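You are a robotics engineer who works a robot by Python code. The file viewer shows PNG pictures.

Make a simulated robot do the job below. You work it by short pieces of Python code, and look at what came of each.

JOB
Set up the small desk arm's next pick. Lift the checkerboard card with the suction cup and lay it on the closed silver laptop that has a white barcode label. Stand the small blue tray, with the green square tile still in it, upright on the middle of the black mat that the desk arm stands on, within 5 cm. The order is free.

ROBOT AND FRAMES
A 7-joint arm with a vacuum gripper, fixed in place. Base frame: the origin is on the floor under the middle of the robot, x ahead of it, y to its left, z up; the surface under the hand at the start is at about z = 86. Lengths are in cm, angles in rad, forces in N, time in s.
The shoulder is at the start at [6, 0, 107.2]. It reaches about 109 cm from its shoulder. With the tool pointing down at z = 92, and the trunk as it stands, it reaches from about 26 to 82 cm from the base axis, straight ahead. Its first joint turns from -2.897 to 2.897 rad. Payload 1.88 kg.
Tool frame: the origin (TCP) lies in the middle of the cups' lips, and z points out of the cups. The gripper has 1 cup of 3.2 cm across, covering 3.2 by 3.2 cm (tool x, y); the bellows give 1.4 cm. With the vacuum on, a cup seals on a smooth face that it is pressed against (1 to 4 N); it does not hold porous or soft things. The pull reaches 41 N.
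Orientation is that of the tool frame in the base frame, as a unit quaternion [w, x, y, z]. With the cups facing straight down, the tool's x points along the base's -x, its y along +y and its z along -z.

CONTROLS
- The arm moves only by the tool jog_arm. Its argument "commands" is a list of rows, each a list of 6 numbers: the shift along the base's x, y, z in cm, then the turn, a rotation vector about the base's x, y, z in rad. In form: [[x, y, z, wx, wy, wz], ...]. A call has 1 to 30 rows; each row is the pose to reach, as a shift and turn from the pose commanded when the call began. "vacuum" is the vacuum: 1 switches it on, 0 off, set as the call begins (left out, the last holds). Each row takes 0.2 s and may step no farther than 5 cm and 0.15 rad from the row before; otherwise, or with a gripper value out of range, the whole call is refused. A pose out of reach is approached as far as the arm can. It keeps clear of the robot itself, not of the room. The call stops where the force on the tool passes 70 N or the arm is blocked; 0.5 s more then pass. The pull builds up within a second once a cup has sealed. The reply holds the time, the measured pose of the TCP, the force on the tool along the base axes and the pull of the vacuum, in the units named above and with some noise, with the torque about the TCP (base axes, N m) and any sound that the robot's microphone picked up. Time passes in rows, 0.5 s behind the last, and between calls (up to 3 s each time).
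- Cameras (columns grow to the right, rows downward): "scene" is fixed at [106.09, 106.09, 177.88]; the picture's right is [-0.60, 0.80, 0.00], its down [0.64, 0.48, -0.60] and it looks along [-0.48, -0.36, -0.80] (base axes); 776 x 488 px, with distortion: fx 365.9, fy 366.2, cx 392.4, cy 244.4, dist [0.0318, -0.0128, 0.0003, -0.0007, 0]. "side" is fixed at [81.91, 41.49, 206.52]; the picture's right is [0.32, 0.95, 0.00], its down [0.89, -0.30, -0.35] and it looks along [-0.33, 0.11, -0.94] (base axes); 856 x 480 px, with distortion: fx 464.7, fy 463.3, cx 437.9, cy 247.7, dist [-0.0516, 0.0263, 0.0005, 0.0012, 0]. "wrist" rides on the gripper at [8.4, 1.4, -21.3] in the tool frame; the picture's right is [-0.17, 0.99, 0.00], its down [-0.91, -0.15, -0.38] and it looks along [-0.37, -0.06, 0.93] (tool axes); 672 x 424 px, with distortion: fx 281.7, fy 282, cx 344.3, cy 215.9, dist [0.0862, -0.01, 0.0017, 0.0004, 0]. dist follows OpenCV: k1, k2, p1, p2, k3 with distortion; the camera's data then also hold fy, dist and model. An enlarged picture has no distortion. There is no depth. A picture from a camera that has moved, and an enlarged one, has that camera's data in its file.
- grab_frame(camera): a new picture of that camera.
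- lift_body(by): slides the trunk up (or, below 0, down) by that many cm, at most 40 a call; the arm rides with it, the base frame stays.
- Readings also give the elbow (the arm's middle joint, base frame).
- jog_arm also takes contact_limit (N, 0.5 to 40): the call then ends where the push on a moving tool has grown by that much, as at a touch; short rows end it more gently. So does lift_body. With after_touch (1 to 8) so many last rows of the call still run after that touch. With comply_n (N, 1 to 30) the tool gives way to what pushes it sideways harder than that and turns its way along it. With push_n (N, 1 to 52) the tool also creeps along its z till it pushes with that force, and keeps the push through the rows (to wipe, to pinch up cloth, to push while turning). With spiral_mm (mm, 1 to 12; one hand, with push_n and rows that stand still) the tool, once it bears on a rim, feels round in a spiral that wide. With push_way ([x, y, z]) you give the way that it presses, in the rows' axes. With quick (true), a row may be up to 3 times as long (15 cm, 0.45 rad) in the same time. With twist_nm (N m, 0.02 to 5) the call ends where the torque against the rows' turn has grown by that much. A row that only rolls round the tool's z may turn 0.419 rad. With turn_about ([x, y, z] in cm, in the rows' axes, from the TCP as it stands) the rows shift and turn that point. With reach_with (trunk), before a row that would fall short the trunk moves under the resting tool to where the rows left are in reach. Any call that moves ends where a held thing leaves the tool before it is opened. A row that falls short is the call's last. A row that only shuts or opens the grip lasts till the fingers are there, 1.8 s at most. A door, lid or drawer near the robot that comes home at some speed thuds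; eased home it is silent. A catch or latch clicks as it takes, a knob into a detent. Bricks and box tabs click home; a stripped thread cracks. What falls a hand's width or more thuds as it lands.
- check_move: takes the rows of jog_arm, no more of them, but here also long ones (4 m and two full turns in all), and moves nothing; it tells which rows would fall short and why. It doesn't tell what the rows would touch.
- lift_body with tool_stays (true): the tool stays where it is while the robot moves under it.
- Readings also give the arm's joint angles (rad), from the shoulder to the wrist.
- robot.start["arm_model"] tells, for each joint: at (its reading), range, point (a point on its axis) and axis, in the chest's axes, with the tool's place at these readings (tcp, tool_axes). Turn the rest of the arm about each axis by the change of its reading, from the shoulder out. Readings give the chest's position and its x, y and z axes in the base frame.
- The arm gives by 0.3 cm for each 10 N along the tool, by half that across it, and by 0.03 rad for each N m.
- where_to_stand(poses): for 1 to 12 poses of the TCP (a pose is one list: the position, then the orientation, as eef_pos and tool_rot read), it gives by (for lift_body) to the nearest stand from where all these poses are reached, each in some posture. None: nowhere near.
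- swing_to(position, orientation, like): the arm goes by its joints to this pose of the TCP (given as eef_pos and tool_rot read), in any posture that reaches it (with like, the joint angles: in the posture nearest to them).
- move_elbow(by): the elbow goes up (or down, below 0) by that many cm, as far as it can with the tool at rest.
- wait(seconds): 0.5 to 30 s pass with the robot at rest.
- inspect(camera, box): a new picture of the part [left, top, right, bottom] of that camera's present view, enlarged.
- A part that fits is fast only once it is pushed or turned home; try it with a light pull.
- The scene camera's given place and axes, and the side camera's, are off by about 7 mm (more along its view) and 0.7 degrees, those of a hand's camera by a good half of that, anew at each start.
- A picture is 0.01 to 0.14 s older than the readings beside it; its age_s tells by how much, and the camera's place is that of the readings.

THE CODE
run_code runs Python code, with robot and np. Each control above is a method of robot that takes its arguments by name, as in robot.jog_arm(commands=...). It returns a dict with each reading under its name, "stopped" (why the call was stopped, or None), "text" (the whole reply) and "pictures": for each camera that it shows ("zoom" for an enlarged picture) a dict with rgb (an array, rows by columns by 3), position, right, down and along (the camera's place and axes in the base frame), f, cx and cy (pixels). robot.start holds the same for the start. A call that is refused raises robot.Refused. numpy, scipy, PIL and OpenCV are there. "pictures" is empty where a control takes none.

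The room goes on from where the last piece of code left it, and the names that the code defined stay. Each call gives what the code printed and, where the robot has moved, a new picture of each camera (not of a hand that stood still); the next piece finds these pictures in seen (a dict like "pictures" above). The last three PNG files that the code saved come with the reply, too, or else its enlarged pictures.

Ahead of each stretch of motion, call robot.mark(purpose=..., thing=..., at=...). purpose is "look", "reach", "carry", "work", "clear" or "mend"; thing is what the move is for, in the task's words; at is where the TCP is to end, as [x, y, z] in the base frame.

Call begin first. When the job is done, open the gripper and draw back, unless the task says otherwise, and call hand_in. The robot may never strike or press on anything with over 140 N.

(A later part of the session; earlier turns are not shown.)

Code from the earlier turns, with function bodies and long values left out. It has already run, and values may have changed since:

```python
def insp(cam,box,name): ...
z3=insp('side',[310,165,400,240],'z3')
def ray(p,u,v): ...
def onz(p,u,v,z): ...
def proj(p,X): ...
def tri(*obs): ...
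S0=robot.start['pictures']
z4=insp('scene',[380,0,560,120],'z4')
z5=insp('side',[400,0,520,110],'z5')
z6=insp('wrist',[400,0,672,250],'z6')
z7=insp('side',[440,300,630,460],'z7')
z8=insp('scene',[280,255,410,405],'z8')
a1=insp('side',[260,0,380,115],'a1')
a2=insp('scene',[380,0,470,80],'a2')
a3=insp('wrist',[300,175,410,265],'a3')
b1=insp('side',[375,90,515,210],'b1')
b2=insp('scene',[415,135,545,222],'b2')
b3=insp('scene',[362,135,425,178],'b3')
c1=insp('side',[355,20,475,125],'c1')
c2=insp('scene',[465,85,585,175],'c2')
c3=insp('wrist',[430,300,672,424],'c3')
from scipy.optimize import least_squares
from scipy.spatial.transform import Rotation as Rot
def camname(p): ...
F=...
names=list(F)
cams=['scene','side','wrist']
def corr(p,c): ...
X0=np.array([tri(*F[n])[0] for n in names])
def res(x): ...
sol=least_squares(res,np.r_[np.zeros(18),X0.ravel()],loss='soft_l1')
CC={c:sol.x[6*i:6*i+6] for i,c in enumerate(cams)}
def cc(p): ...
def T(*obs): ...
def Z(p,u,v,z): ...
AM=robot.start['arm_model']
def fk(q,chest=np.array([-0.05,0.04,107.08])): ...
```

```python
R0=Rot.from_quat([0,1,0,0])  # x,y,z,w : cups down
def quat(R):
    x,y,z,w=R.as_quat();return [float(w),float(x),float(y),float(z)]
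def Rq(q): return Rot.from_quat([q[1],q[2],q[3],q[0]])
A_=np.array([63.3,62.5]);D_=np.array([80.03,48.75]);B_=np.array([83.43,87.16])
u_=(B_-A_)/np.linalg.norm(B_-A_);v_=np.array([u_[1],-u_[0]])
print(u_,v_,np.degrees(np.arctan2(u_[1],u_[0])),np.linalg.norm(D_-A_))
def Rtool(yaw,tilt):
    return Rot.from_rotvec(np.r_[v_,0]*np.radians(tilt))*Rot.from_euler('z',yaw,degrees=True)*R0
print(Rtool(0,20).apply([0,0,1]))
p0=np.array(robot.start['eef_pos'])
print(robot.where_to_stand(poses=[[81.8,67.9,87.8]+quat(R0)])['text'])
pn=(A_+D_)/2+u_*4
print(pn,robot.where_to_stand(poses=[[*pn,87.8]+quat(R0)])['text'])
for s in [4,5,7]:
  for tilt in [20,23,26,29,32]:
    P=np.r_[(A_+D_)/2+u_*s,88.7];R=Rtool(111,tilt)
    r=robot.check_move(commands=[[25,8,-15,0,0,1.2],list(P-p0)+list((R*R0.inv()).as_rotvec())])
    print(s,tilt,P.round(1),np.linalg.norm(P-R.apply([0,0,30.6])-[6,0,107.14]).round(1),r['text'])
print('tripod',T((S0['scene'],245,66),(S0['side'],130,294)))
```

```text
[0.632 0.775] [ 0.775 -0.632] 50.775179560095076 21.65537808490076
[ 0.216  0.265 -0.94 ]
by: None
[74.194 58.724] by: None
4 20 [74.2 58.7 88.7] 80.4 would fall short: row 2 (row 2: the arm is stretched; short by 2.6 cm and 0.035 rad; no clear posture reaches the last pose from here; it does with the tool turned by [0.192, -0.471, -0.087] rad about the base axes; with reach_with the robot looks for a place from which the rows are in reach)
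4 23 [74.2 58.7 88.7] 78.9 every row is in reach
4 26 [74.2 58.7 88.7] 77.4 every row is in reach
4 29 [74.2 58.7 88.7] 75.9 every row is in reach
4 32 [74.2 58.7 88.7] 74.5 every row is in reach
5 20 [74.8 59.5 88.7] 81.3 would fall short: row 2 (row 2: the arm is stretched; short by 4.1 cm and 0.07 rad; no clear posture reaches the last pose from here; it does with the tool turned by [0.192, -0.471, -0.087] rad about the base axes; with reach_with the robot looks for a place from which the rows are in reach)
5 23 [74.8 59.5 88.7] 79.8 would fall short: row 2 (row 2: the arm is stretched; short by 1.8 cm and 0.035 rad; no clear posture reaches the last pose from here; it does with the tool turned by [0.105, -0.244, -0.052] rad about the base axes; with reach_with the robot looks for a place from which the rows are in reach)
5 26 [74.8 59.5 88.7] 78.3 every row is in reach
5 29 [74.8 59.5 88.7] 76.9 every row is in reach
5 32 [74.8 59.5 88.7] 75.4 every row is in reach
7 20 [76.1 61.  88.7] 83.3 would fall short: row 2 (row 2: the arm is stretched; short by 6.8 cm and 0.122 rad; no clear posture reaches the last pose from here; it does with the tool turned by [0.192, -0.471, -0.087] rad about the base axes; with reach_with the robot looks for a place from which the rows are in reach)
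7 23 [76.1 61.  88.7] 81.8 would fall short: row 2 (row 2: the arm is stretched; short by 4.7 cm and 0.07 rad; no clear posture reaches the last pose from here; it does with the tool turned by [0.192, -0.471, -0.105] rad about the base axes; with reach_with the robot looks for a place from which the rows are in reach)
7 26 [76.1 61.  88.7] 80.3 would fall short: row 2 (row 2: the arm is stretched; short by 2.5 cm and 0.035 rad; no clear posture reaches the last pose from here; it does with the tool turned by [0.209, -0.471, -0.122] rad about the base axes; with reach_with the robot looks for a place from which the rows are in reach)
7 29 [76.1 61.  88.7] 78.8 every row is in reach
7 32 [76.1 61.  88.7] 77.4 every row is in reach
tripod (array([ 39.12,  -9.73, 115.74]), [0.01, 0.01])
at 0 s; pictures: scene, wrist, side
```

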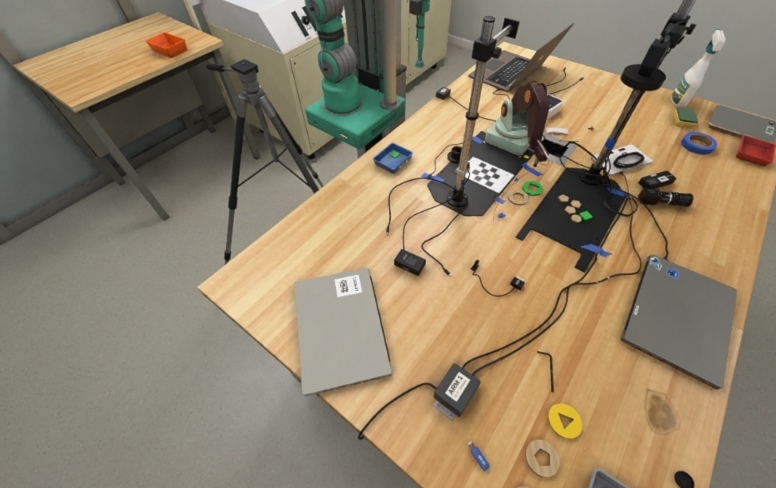

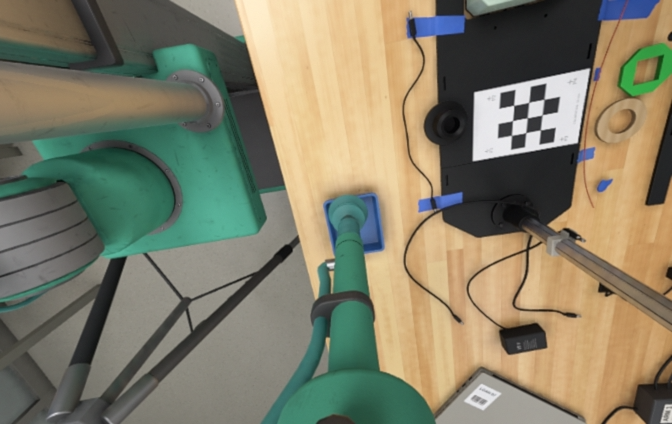

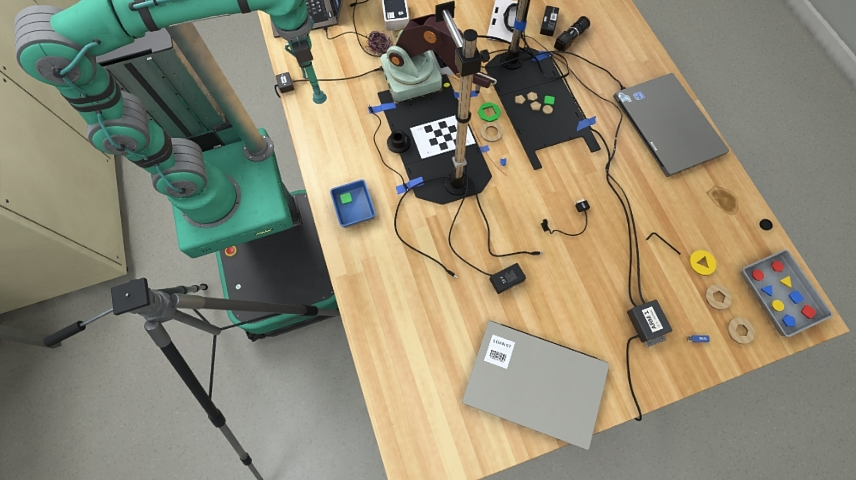

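```python
from scipy.interpolate import CubicSpline
from scipy.spatial.transform import Slerp
cmdP=p0.copy();cmdR=R0
def path(wps,Rs,n,rs=None):
    W=np.array(wps,float);d=np.r_[0,np.cumsum(np.linalg.norm(np.diff(W,axis=0),axis=1))]
    cs=CubicSpline(d,W,bc_type='natural')
    dd=np.linspace(0,d[-1],600);L=np.r_[0,np.cumsum(np.linalg.norm(np.diff(cs(dd),axis=0),axis=1))]
    t=(np.arange(n)+.5)/n;vel=np.sin(np.pi/2*np.clip(np.minimum(t,1-t)/.28,0,1));s=np.cumsum(vel)/vel.sum()
    par=np.interp(s*L[-1],L,dd)
    key=[i for i,R in enumerate(Rs) if R is not None]
    sl=Slerp(d[key],Rot.concatenate([Rs[i] for i in key]))
    return cs(par),sl(np.clip(par,0,d[-1]))
def rows_of(P,R):
    return [[float(x) for x in np.r_[P[i]-cmdP,(R[i]*cmdR.inv()).as_rotvec()]] for i in range(len(P))]
def steps(P,R):
    PP=np.vstack([cmdP,P]);RR=Rot.concatenate([cmdR,R])
    return np.linalg.norm(np.diff(PP,axis=0),axis=1).max(),(RR[1:]*RR[:-1].inv()).magnitude().max()
def go(P,R,**k):
    global cmdP,cmdR
    r=robot.jog_arm(commands=rows_of(P,R),**k)
    if r['stopped']: cmdP=np.array(r['eef_pos']);cmdR=Rq(r['tool_rot'])
    else: cmdP=np.array(P[-1]);cmdR=R[-1]
    print(r['text']);return r
Rp=Rtool(45,0)
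P,R=path([cmdP,[4.7,46,104],[3.4,57,96],[2.8,69.8,89.5]],[cmdR,None,None,Rp],16)
print(P.round(1),steps(P,R))
print('wrist-plate',min(np.linalg.norm(p+[0,0,30.6]-[9.7,np.clip(p[1],66.2,70.2),134.4]) for p in P))
chk=robot.check_move(commands=rows_of(P,R))['text'];print(chk)
if 'every row' in chk:
    robot.mark(purpose='reach',thing='checkerboard card',at=[2.8,69.8,86.6])
    r=go(P,R)
```

```text
[[  5.8  39.  116.5]
 [  5.7  39.7 114.9]
 [  5.5  40.7 112.6]
 [  5.3  42.1 109.7]
 [  5.   43.8 106.8]
 [  4.7  45.9 104.2]
 [  4.4  48.3 101.8]
 [  4.   50.9  99.7]
 [  3.7  53.7  97.9]
 [  3.4  56.6  96.2]
 [  3.2  59.6  94.6]
 [  3.1  62.6  93.1]
 [  2.9  65.4  91.6]
 [  2.9  67.7  90.5]
 [  2.8  69.3  89.8]
 [  2.8  69.8  89.5]] (np.float64(3.3749604333110015), np.float64(0.06266603254545175))
wrist-plate 13.051132106606776
every row is in reach
time: 4.2
eef_pos: [2.75, 69.77, 89.81]
tool_rot: [-0.001, -0.38, 0.925, 0.0]
wrist_force: [0.2, -0.4, 0.4]
moment: [-0.02, 0.01, -0.02]
pull: 0.0
joint angles: [-1.614, 0.805, 0.106, 1.011, -0.414, 1.443, 0.419]
elbow: [4.58, 32.01, 129.97]
joints allow a turn about the tool's z of: [2.618, -3.316]
trunk travel left (down, up): [-51.5, 7.5]
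chest position: [-0.02, 0.21, 106.97]
chest axes: [[1.0, 0.0, 0.0005], [0.0, 1.0, -0.0017], [-0.0005, 0.0017, 1.0]]
at 4 s; pictures: scene, wrist, side
```

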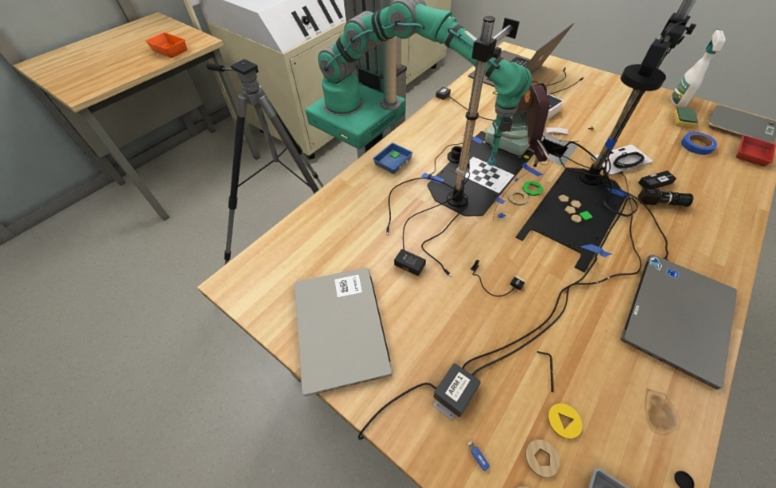

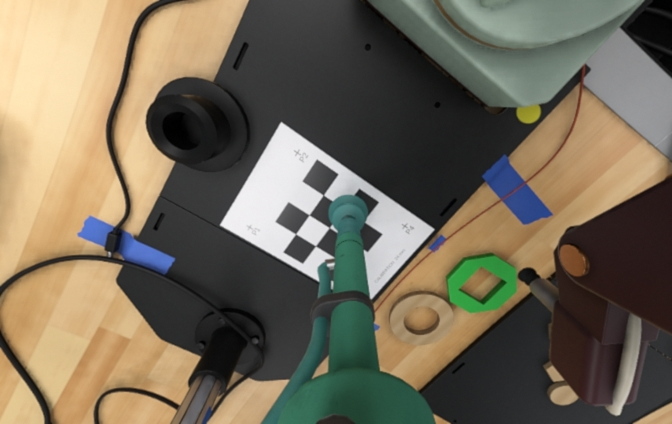

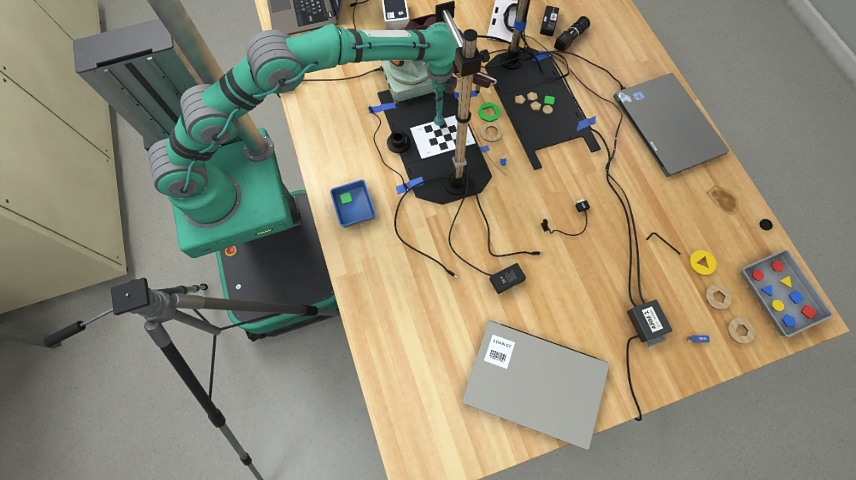

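```python
w1=seen['wrist']
for n,q in {'P2':(281,122),'P1':(220,224),'P4':(435,229),'h1':(367.5,47),'h2':(437,105)}.items():
    print(n,Z(w1,*q,86.65),T((w1,*q),*F[n]))
print(proj(cc(w1),r['eef_pos']),proj(cc(w1),[2.8,69.8,86.65]))
e1=insp('scene',[440,110,550,200],'e1');print(proj(cc(e1),r['eef_pos']))
e2=insp('wrist',[200,105,460,310],'e2')
```

```text
P2 [ 0.35 61.2  86.65] (array([ 0.23, 61.28, 86.68]), [0.13, 0.06, 0.05, 0.11])
P1 [11.71 61.12 86.65] (array([11.54, 61.18, 86.77]), [0.09, 0.06, 0.1])
P4 [ 0.37 78.33 86.65] (array([ 0.27, 78.25, 86.81]), [0.07, 0.05, 0.06])
h1 [-8.   63.95 86.65] (array([-8.09, 64.  , 86.66]), [0.11, 0.02, 0.04, 0.1])
h2 [-8.   70.98 86.65] (array([-8.1 , 71.01, 86.65]), [0.1, 0.05, 0.04, 0.05])
[[348.838 212.574]] [[348.284 200.829]]
e1 {'position': array([106.09, 106.09, 177.88]), 'right': array([-0.601,  0.799,  0.   ]), 'down': array([ 0.638,  0.479, -0.603]), 'along': array([-0.482, -0.362, -0.798]), 'f': 1990.7, 'cx': -167.8, 'cy': 727.8, 'age_s': 0.105, 'rgb': (487, 776, 3)}
[[369.391 284.784]]
e2 {'position': array([ -4.11,  64.79, 111.09]), 'right': array([-0.576,  0.818, -0.001]), 'down': array([0.759, 0.535, 0.372]), 'along': array([ 0.305,  0.213, -0.928]), 'f': 587.6, 'cx': 364.4, 'cy': 228.5, 'age_s': 0.043, 'rgb': (422, 672, 3)}
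at 4 s; pictures: e1.png, e2.png
```

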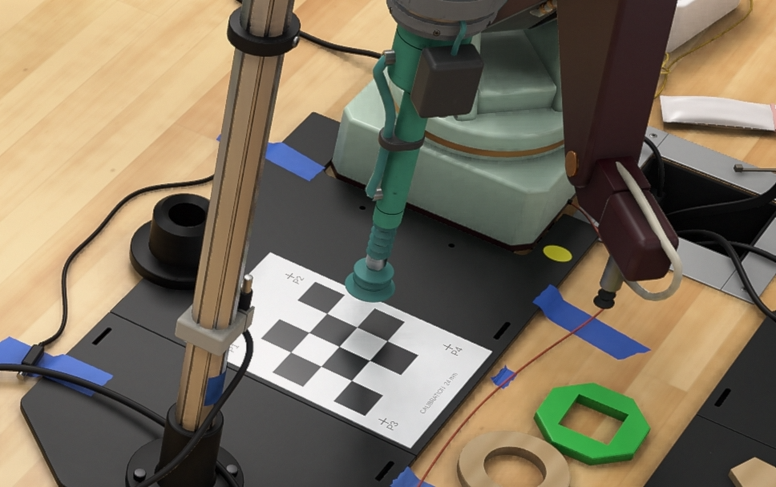

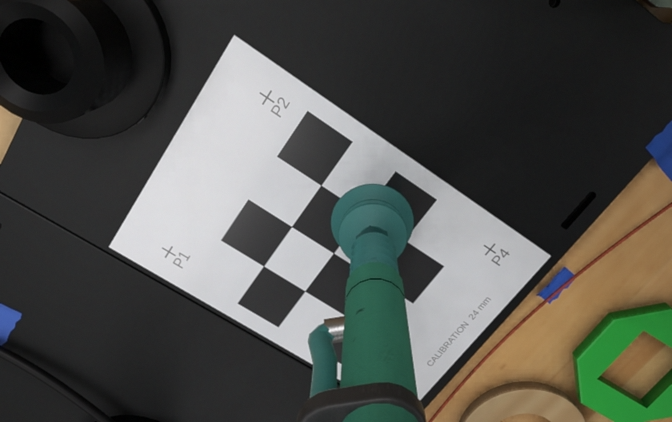

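```python
def line(dv,fr):
    P=cmdP+np.outer(fr,dv);return P,Rot.concatenate([cmdR]*len(fr))
robot.mark(purpose='reach',thing='checkerboard card',at=[2.85,69.8,86.5])
P,R=line([0.08,0,-4.0],np.linspace(0,1,12)[1:])
r=go(P,R,vacuum=1,contact_limit=2.5)
```

```text
time: 6.7
eef_pos: [3.0, 69.62, 86.62]
tool_rot: [0.0, -0.384, 0.923, -0.001]
wrist_force: [0.9, 0.3, -0.1]
moment: [0.03, 0.01, -0.03]
pull: 41.0
joint angles: [-1.613, 0.822, 0.134, 1.019, -0.389, 1.377, 0.433]
elbow: [4.84, 33.13, 128.78]
joints allow a turn about the tool's z of: [2.443, -3.316]
trunk travel left (down, up): [-51.5, 7.5]
chest position: [0.04, -0.05, 107.14]
chest axes: [[1.0, 0.0, 0.0006], [0.0, 1.0, -0.0003], [-0.0006, 0.0003, 1.0]]
stopped in row 10: the force on the tool changed by as much as was asked; the commanded pose now lies on the row's line, as far along as the tool got
at 7 s; pictures: scene, wrist, side
```

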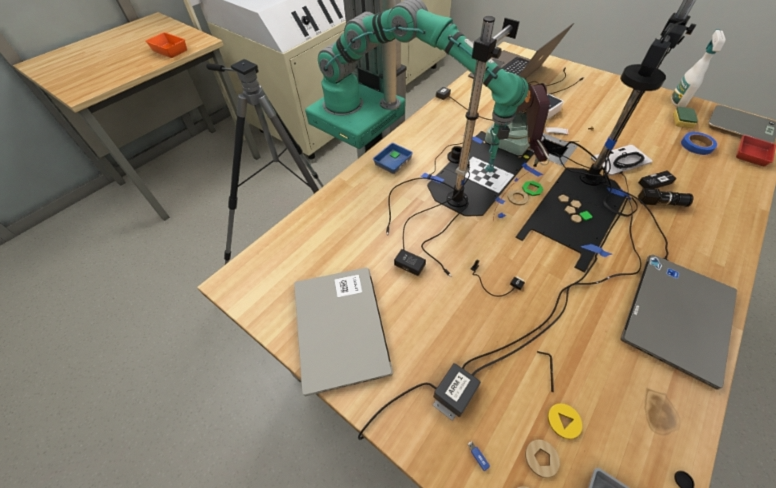

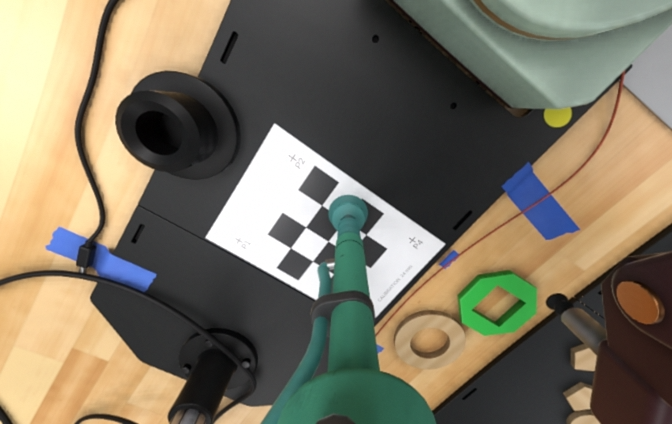

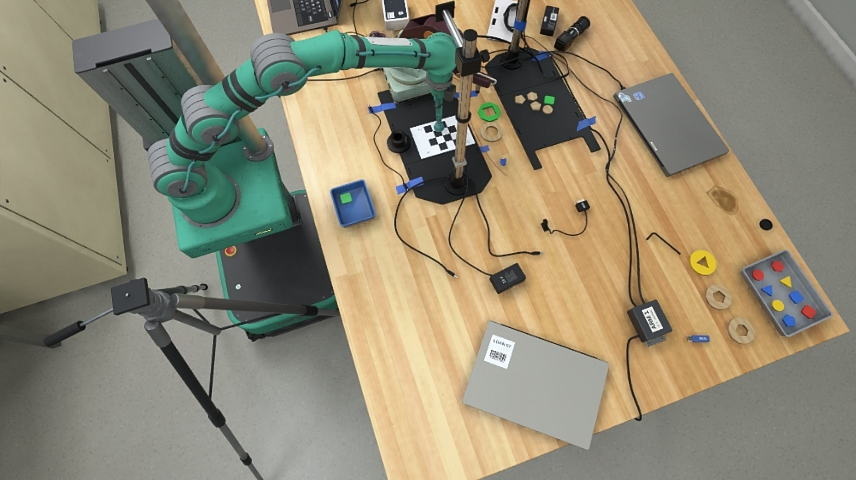

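```python
w2=seen['wrist'];rg=r
cmdP=np.array([2.865,69.8,86.62]);cmdR=Rp
robot.mark(purpose='carry',thing='checkerboard card',at=[74.5,59.2,88.9])
P,R=line([0,-0.6,6.6],[.05,.2,.45,.72,.92,1])
r=go(P,R)
e1=insp('scene',[440,110,550,200],'e1')
```

```text
time: 8.9
eef_pos: [2.97, 69.06, 93.14]
tool_rot: [0.0, -0.384, 0.923, -0.002]
wrist_force: [-0.1, -0.5, -0.1]
moment: [0.0, -0.03, -0.03]
pull: 40.6
joint angles: [-1.614, 0.773, 0.087, 1.007, -0.442, 1.517, 0.38]
elbow: [4.71, 31.38, 130.93]
joints allow a turn about the tool's z of: [2.618, -3.316]
trunk travel left (down, up): [-51.5, 7.5]
chest position: [0.04, -0.03, 107.14]
chest axes: [[1.0, 0.0, 0.0006], [0.0, 1.0, -0.0004], [-0.0006, 0.0004, 1.0]]
e1 {'position': array([106.09, 106.09, 177.88]), 'right': array([-0.601,  0.799,  0.   ]), 'down': array([ 0.638,  0.479, -0.603]), 'along': array([-0.482, -0.362, -0.798]), 'f': 1990.7, 'cx': -167.8, 'cy': 727.8, 'age_s': 0.098, 'rgb': (487, 776, 3)}
at 9 s; pictures: scene, wrist, side, e1.png
```

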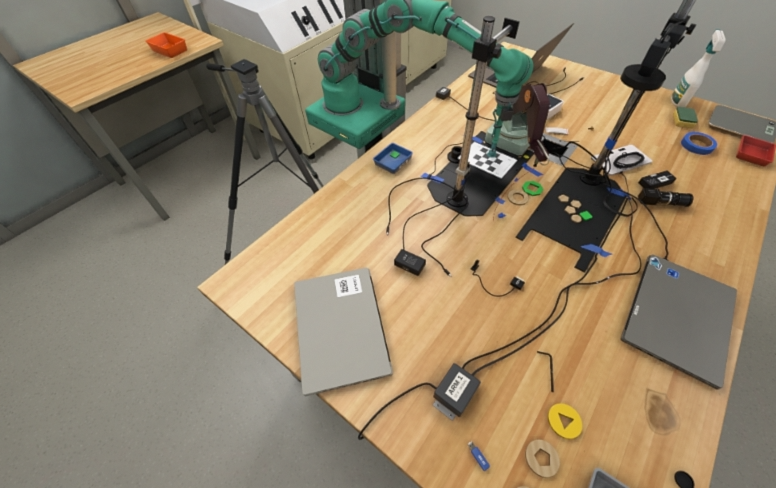

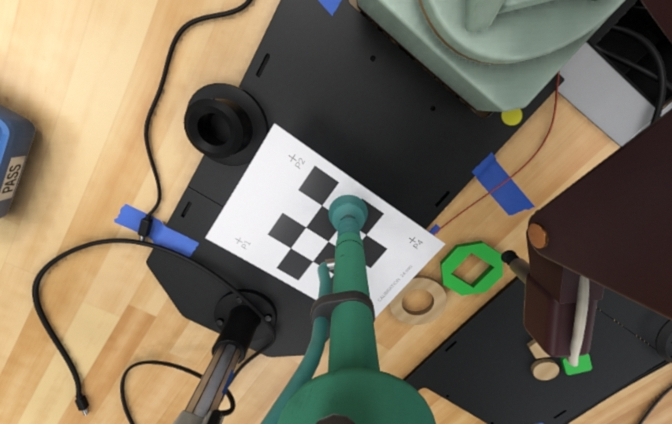

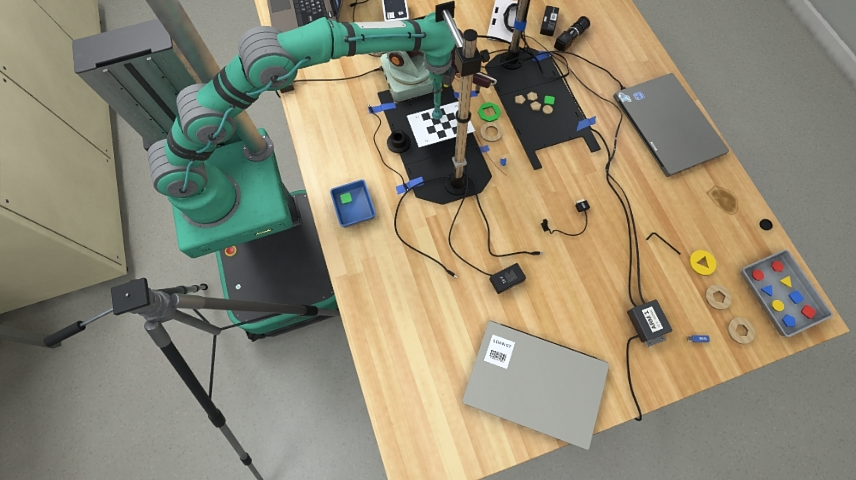

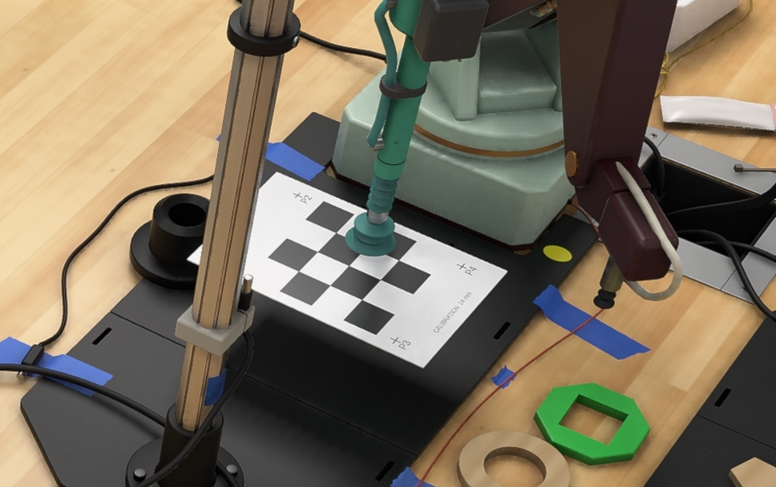

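```python
w3=seen['wrist']
print(T((w3,274,124),(e1,277,172)),T((w3,444,244),(e1,508,271)),T((w3,205,238),(e1,187,259)))
cardW=np.array([[.25,61.25,86.7],[11.6,61.18,86.7],[11.65,78.3,86.7],[.28,78.28,86.7]])
cardT=Rq(rg['tool_rot']).inv().apply(cardW-np.array(rg['eef_pos']));print(cardT)
Rl=Rtool(45+50.8,27)
Pl=np.r_[(A_+D_)/2+u_*4.7,89.0]
print('card at place',Pl,Rl.apply(cardT)+Pl,np.linalg.norm(Pl-Rl.apply([0,0,30.6])-[6,0,107.14]))
Ppre=Pl+np.r_[-0.5*u_,2.5]
P,R=path([cmdP,[6.5,56,96],[21,48,98.5],[48,49.5,98.5],Ppre],[cmdR,Rtool(46,0),Rtool(55,0),Rtool(78,10),Rl],30)
print(steps(P,R))
g=np.array([cardT[0]+a*(cardT[1]-cardT[0])+b*(cardT[3]-cardT[0]) for a in np.linspace(0,1,8) for b in np.linspace(0,1,10)])
cl=[]
for i in range(len(P)):
    c=R[i].apply(g)+P[i];w=P[i]-R[i].apply([0,0,30.6])
    cl.append([np.linalg.norm(c[:,:2]-[23,68.3],axis=1).min(),np.linalg.norm(w[:2]-[23,68.3]),np.linalg.norm(w-[np.clip(w[0],9.6,25),np.clip(w[1],66.2,70.2),134.4]),c[:,2].min(),np.linalg.norm(w-[6,0,107.14])])
cl=np.array(cl);print(np.c_[P,cl].round(1))
chk=robot.check_move(commands=rows_of(P,R))['text'];print(chk)
if 'every row' in chk and cl[:,0].min()>7 and cl[:,2].min()>11:
    r=go(P,R)
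    f1=insp('scene',[280,230,410,340],'f1');f2=insp('side',[440,290,600,430],'f2')
```

```text
(array([ 0.41, 60.7 , 93.39]), [0.04, 0.04]) (array([ 0.47, 77.59, 93.28]), [0.12, 0.12]) (array([11.72, 60.61, 93.38]), [0.02, 0.02])
[[  7.875  -3.95   -0.067]
 [ -0.076 -12.05   -0.058]
 [-12.254  -0.017  -0.089]
 [ -4.225   8.034  -0.098]]
card at place [74.637 59.266 89.   ] [[79.534 52.041 87.801]
 [86.01  59.814 92.946]
 [72.792 70.695 93.017]
 [66.375 62.851 87.863]] 77.57708143516022
(np.float64(3.6574589600786145), np.float64(0.05932551979719528))
[[ 2.9 68.9 93.3 11.5 20.1 12.5 93.3 70.9]
 [ 3.  67.9 93.5 11.4 20.  12.2 93.5 70. ]
 [ 3.2 66.3 93.8 11.2 19.9 11.9 93.9 68.5]
 [ 3.6 64.1 94.2 10.9 19.9 11.5 94.3 66.6]
 [ 4.1 61.5 94.8 10.3 20.1 11.6 94.8 64.2]
 [ 5.1 58.6 95.4  9.4 20.4 12.2 95.5 61.6]
 [ 6.7 55.7 96.1  8.7 20.6 13.4 96.1 59. ]
 [ 9.2 53.1 96.7  8.3 20.5 14.9 96.8 56.9]
 [12.2 51.1 97.3  8.4 20.3 16.4 97.4 55.5]
 [15.5 49.6 97.8  9.1 20.1 17.6 97.9 54.8]
 [18.9 48.5 98.3 10.4 20.2 18.5 98.3 54.7]
 [22.5 47.7 98.6 11.5 20.8 19.4 98.7 54.9]
 [26.1 47.2 99.  12.6 21.9 20.2 98.8 55.2]
 [29.7 47.  99.2 13.7 23.1 21.2 98.9 55.8]
 [33.4 47.1 99.3 14.9 24.5 22.3 98.9 56.8]
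 [37.  47.4 99.3 16.2 26.  23.7 98.8 58.1]
 [40.7 47.9 99.2 17.9 27.7 25.3 98.5 59.7]
 [44.2 48.6 98.9 19.9 29.5 27.1 98.2 61.4]
 [47.8 49.4 98.5 22.1 31.4 29.1 97.7 63.2]
 [51.3 50.4 98.  24.4 33.1 30.9 97.1 64.8]
 [54.7 51.5 97.3 26.9 34.9 32.9 96.3 66.4]
 [58.1 52.6 96.5 29.5 36.8 35.  95.4 68. ]
 [61.4 53.8 95.6 32.2 38.7 37.2 94.5 69.7]
 [64.5 54.9 94.7 34.7 40.6 39.3 93.5 71.4]
 [67.3 56.  93.8 37.1 42.3 41.4 92.6 73. ]
 [69.7 57.  93.  39.3 43.9 43.3 91.8 74.5]
 [71.7 57.8 92.4 41.  45.2 44.9 91.2 75.7]
 [73.1 58.4 91.9 42.4 46.2 46.1 90.7 76.6]
 [74.  58.8 91.6 43.2 46.9 46.8 90.4 77.2]
 [74.3 58.9 91.5 43.5 47.1 47.1 90.3 77.4]]
every row is in reach
time: 16.1
eef_pos: [74.5, 58.84, 91.65]
tool_rot: [-0.233, 0.72, -0.654, -0.011]
wrist_force: [-0.1, -0.5, 0.5]
moment: [-0.03, 0.0, 0.0]
pull: 40.5
joint angles: [-0.677, 1.206, -0.049, 0.51, -0.22, 1.197, -1.354]
elbow: [35.97, 24.04, 118.48]
joints allow a turn about the tool's z of: [4.363, -1.571]
trunk travel left (down, up): [-51.5, 7.5]
chest position: [-0.2, -0.05, 107.15]
chest axes: [[1.0, 0.0, 0.0011], [0.0, 1.0, 0.0003], [-0.0011, -0.0003, 1.0]]
f1 {'position': array([106.09, 106.09, 177.88]), 'right': array([-0.601,  0.799,  0.   ]), 'down': array([ 0.638,  0.479, -0.603]), 'along': array([-0.482, -0.362, -0.798]), 'f': 1625.7, 'cx': 597.7, 'cy': 63.8, 'age_s': 0.045, 'rgb': (487, 776, 3)}
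f2 {'position': array([ 81.91,  41.49, 206.52]), 'right': array([0.323, 0.947, 0.   ]), 'down': array([ 0.888, -0.303, -0.346]), 'along': array([-0.328,  0.112, -0.938]), 'f': 1563.5, 'cx': 149.0, 'cy': -142.9, 'age_s': 0.108, 'rgb': (479, 856, 3)}
at 16 s; pictures: scene, wrist, side, f1.png, f2.png
```

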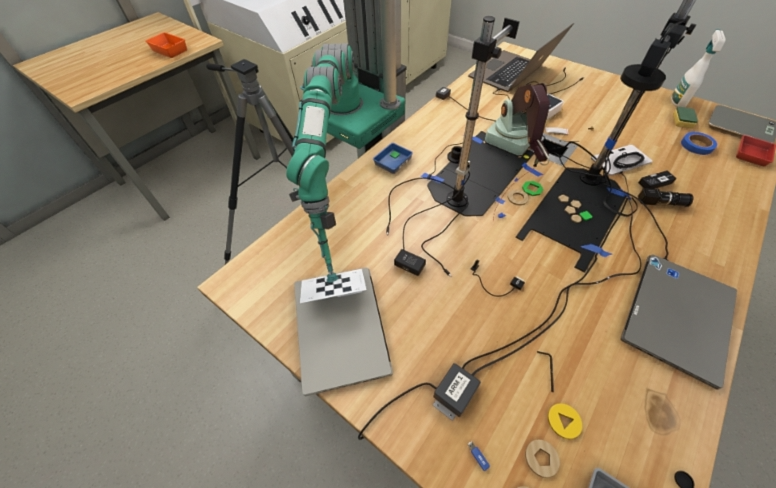

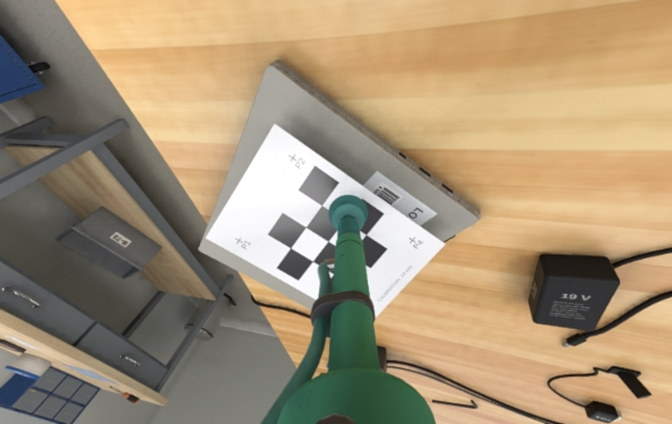

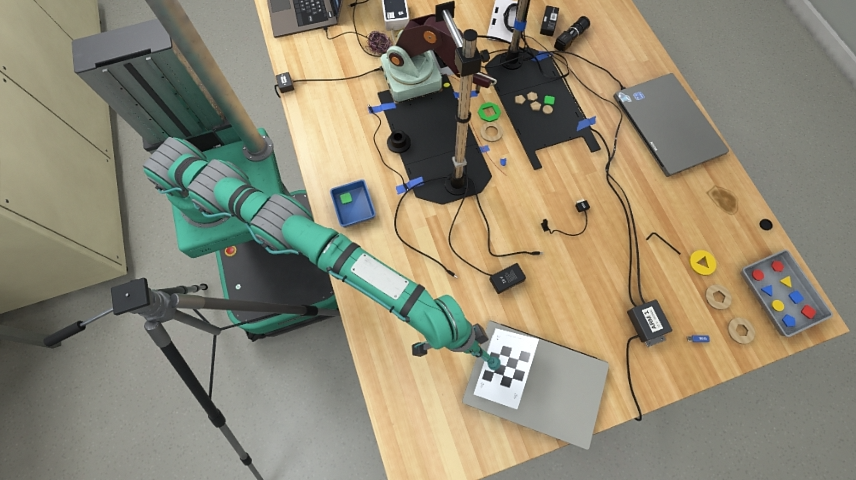

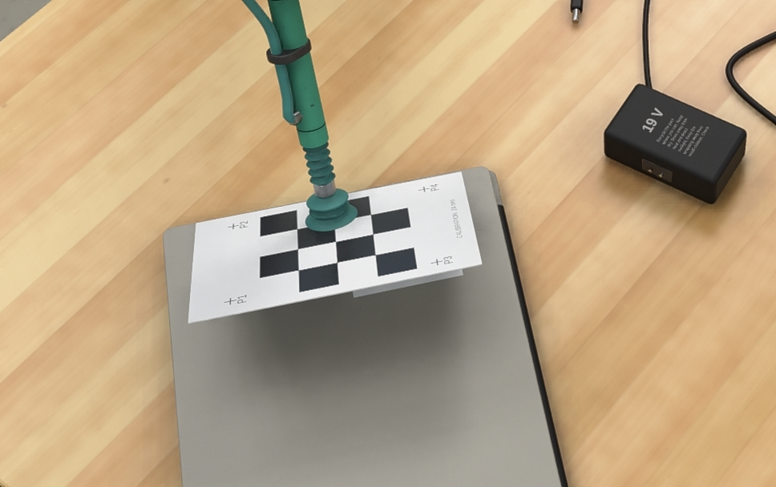

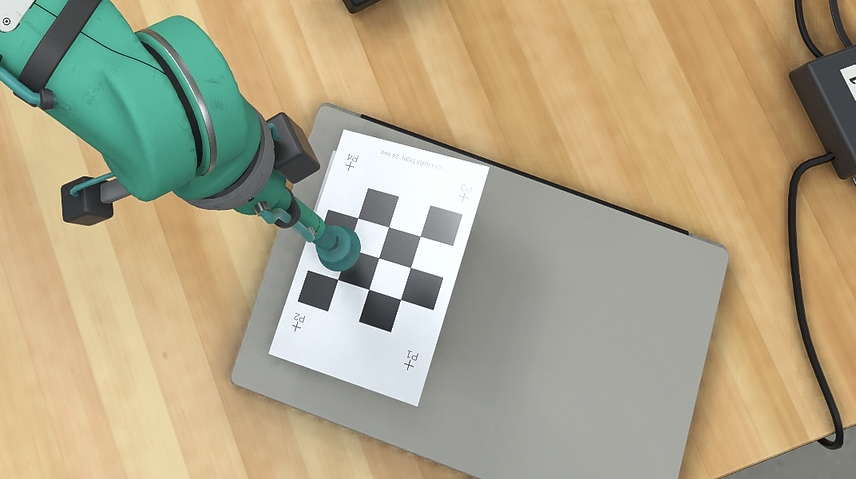

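```python
w4=seen['wrist']
def lap(X): return np.array([(X[:2]-A_)@u_,(X[:2]-A_)@v_,X[2]]).round(2)
for o in [((f1,195,223),(f2,268,353),(w4,274,124)),((f1,462,172),(f2,343,129),(w4,444,244)),((f1,188,322),(f2,418,405),(w4,205,238)),((f1,482,264),(f2,490,167))]:
    X,e=T(*o);print(X,e,lap(X))
print('laptop corners',T((f1,162,231),(f2,229,382),(w4,270,62)),T((f1,491,165),(f2,323,101),(w4,478,220)))
robot.mark(purpose='carry',thing='checkerboard card',at=[float(x) for x in Pl])
P,R=line(np.r_[0.62*u_,-3.1],np.linspace(0,1,11)[1:])
chk=robot.check_move(commands=rows_of(P,R))['text'];print(chk)
if 'every row' in chk:
    st=cmdP.copy()
    r=go(P,R,contact_limit=2.5)
    f1=insp('scene',[280,230,410,340],'f1')
```

```text
[79.35 51.74 90.48] [0.08, 0.14, 0.16] [ 1.81 19.24 90.48]
[66.28 62.68 90.43] [0.06, 0.11, 0.15] [ 2.02  2.19 90.43]
[85.83 59.53 95.71] [0.07, 0.14, 0.19] [11.95 19.33 95.71]
[72.77 70.45 95.67] [0.02, 0.02] [12.15  2.31 95.67]
laptop corners (array([80.15, 48.6 , 87.38]), [0.02, 0.11, 0.13]) (array([63.4 , 62.44, 87.4 ]), [0.14, 0.15, 0.27])
every row is in reach
time: 18.8
eef_pos: [74.7, 59.08, 88.97]
tool_rot: [-0.231, 0.721, -0.654, -0.011]
wrist_force: [0.6, -0.3, 0.8]
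moment: [-0.09, -0.06, 0.03]
pull: 41.1
joint angles: [-0.681, 1.251, -0.045, 0.483, -0.211, 1.168, -1.346]
elbow: [36.26, 24.52, 116.66]
joints allow a turn about the tool's z of: [4.363, -1.571]
trunk travel left (down, up): [-51.5, 7.5]
chest position: [-0.21, -0.06, 107.15]
chest axes: [[1.0, 0.0, 0.0012], [0.0, 1.0, 0.0004], [-0.0012, -0.0004, 1.0]]
stopped in row 10: the force on the tool changed by as much as was asked; the commanded pose now lies on the row's line, as far along as the tool got
f1 {'position': array([106.09, 106.09, 177.88]), 'right': array([-0.601,  0.799,  0.   ]), 'down': array([ 0.638,  0.479, -0.603]), 'along': array([-0.482, -0.362, -0.798]), 'f': 1625.7, 'cx': 597.7, 'cy': 63.8, 'age_s': 0.073, 'rgb': (487, 776, 3)}
at 19 s; pictures: scene, wrist, side, f1.png
```

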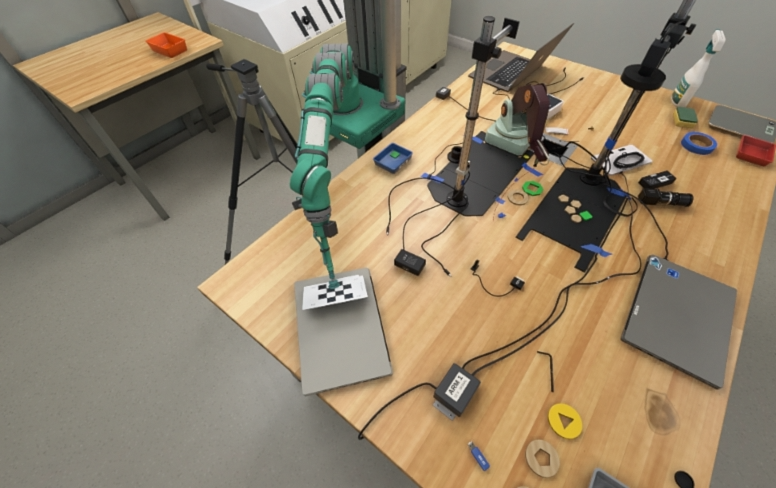

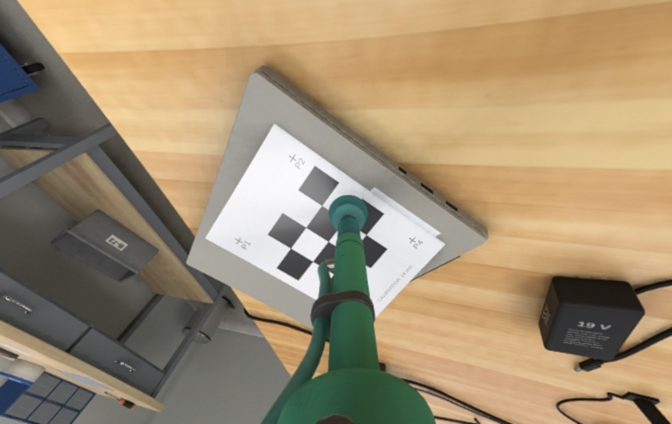

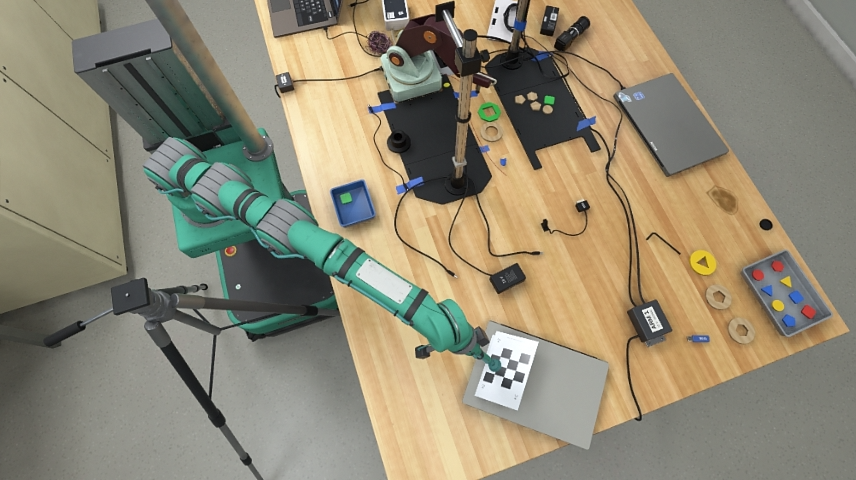

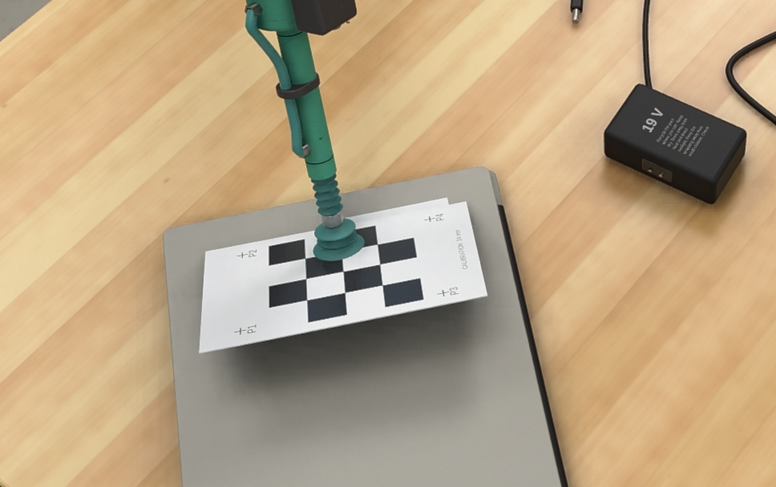

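```python
dv=np.r_[0.62*u_,-3.1];cmdP=st+dv*((np.array(r['eef_pos'])-st)@dv)/(dv@dv);cmdR=Rl
robot.mark(purpose='clear',thing='checkerboard card',at=[float(x) for x in cmdP])
P,R=line([0,0,0],[0,0,0])
r=go(P,R,vacuum=0)
f1=insp('scene',[280,230,410,340],'f1')
```

```text
time: 20.8
eef_pos: [74.67, 59.08, 88.93]
tool_rot: [-0.231, 0.721, -0.653, -0.011]
wrist_force: [-0.5, 0.1, 0.2]
mean force: [0.07, 0.09, 0.09]
moment: [-0.02, 0.0, 0.02]
pull: 0.1
joint angles: [-0.681, 1.218, -0.026, 0.517, -0.202, 1.145, -1.34]
elbow: [35.89, 23.99, 117.54]
joints allow a turn about the tool's z of: [4.363, -1.571]
trunk travel left (down, up): [-51.5, 7.5]
chest position: [0.04, 0.11, 107.03]
chest axes: [[1.0, 0.0, -0.0009], [0.0, 1.0, -0.0014], [0.0009, 0.0014, 1.0]]
f1 {'position': array([106.09, 106.09, 177.88]), 'right': array([-0.601,  0.799,  0.   ]), 'down': array([ 0.638,  0.479, -0.603]), 'along': array([-0.482, -0.362, -0.798]), 'f': 1625.7, 'cx': 597.7, 'cy': 63.8, 'age_s': 0.074, 'rgb': (487, 776, 3)}
at 21 s; pictures: scene, wrist, side, f1.png
```

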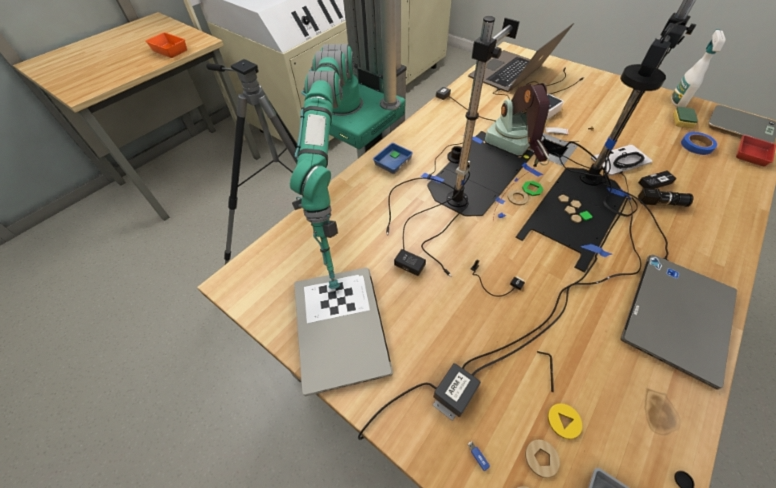

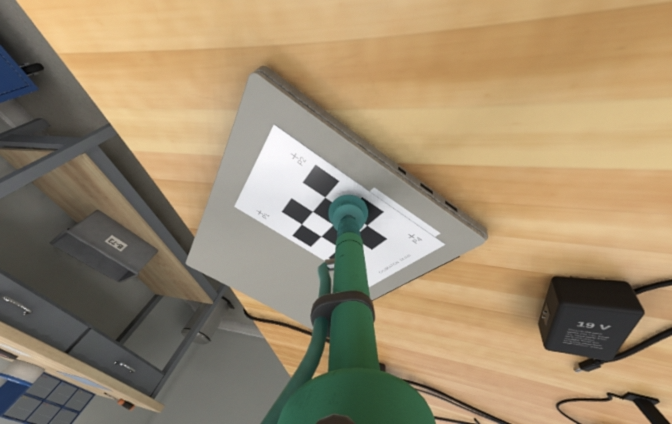

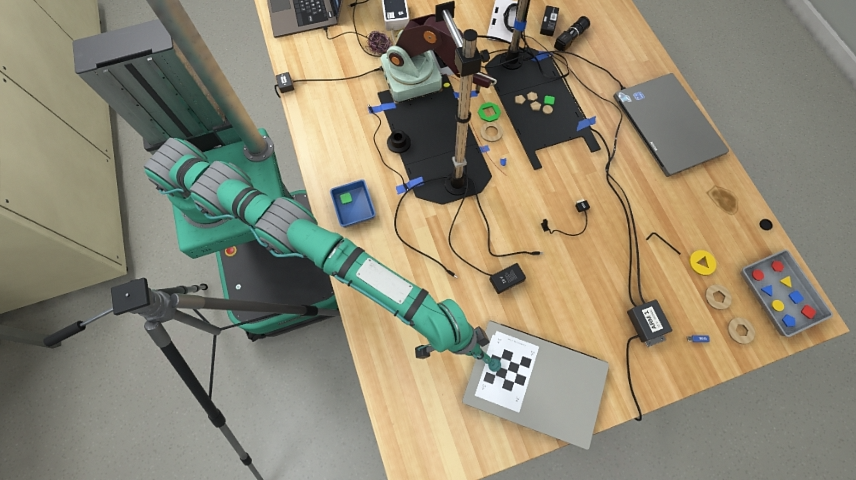

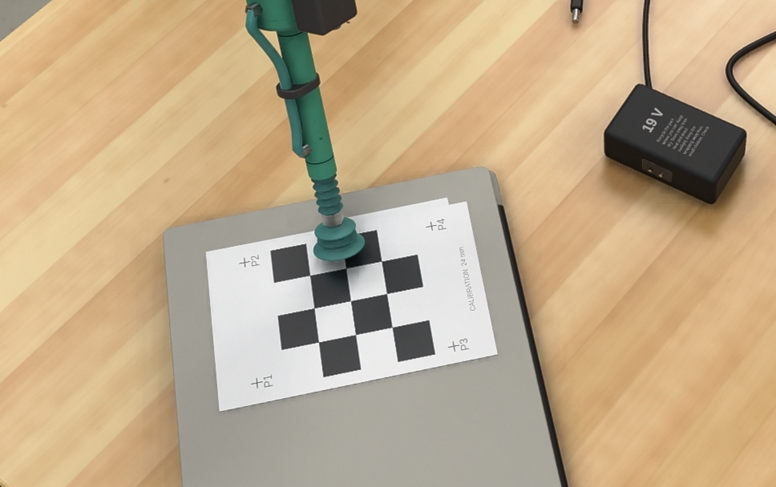

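```python
Rt=Rtool(95.8,0)
P,R=path([cmdP,cmdP+[-3,-2.3,4.2],[52,48,99],[28,40,96.5],[21.0,38.6,90.5]],[cmdR,Rtool(95.8,26),Rtool(95.8,10),Rtool(95.8,1),Rt],22)
print(P.round(1),steps(P,R))
chk=robot.check_move(commands=rows_of(P,R))['text'];print(chk)
if 'every row' in chk:
    robot.mark(purpose='reach',thing='small blue tray',at=[21.0,38.6,86.3])
    r=go(P,R)
    g1=insp('wrist',[255,140,440,290],'g1');g2=insp('scene',[362,128,425,178],'g2')
```

```text
[[74.4 59.1 89.3]
 [73.7 58.5 90.4]
 [72.6 57.7 92. ]
 [70.9 56.5 93.9]
 [68.5 55.1 95.7]
 [65.5 53.6 97. ]
 [62.3 52.1 97.8]
 [59.  50.7 98.4]
 [55.6 49.4 98.7]
 [52.2 48.1 99. ]
 [48.9 46.8 99.3]
 [45.5 45.6 99.5]
 [42.  44.3 99.6]
 [38.6 43.1 99.5]
 [35.2 42.  99.1]
 [31.8 41.  98.3]
 [28.6 40.2 96.9]
 [26.  39.5 95.1]
 [23.8 39.1 93.2]
 [22.3 38.8 91.8]
 [21.3 38.7 90.8]
 [21.  38.6 90.5]] (np.float64(3.62969091405845), np.float64(0.04600630135615011))
every row is in reach
time: 26.3
eef_pos: [21.14, 38.52, 90.3]
tool_rot: [-0.001, 0.741, -0.671, -0.001]
wrist_force: [-0.4, -0.1, -0.2]
moment: [0.01, -0.03, -0.02]
pull: 0.1
joint angles: [-1.194, -0.047, 0.436, 1.918, -0.255, 0.972, -0.735]
elbow: [9.81, 9.53, 143.92]
joints allow a turn about the tool's z of: [3.665, -2.269]
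trunk travel left (down, up): [-51.5, 7.5]
chest position: [-0.08, 0.1, 107.12]
chest axes: [[1.0, 0.0, 0.0002], [0.0, 1.0, -0.001], [-0.0002, 0.001, 1.0]]
g1 {'position': array([ 20.49,  29.86, 111.63]), 'right': array([-0.998,  0.069, -0.   ]), 'down': array([0.064, 0.924, 0.376]), 'along': array([ 0.026,  0.375, -0.927]), 'f': 798.5, 'cx': 327.2, 'cy': 213.9, 'age_s': 0.038, 'rgb': (422, 672, 3)}
g2 {'position': array([106.09, 106.09, 177.88]), 'right': array([-0.601,  0.799,  0.   ]), 'down': array([ 0.638,  0.479, -0.603]), 'along': array([-0.482, -0.362, -0.798]), 'f': 3589.6, 'cx': 377.0, 'cy': 1137.7, 'age_s': 0.066, 'rgb': (487, 776, 3)}
at 26 s; pictures: scene, wrist, side, g1.png, g2.png
```

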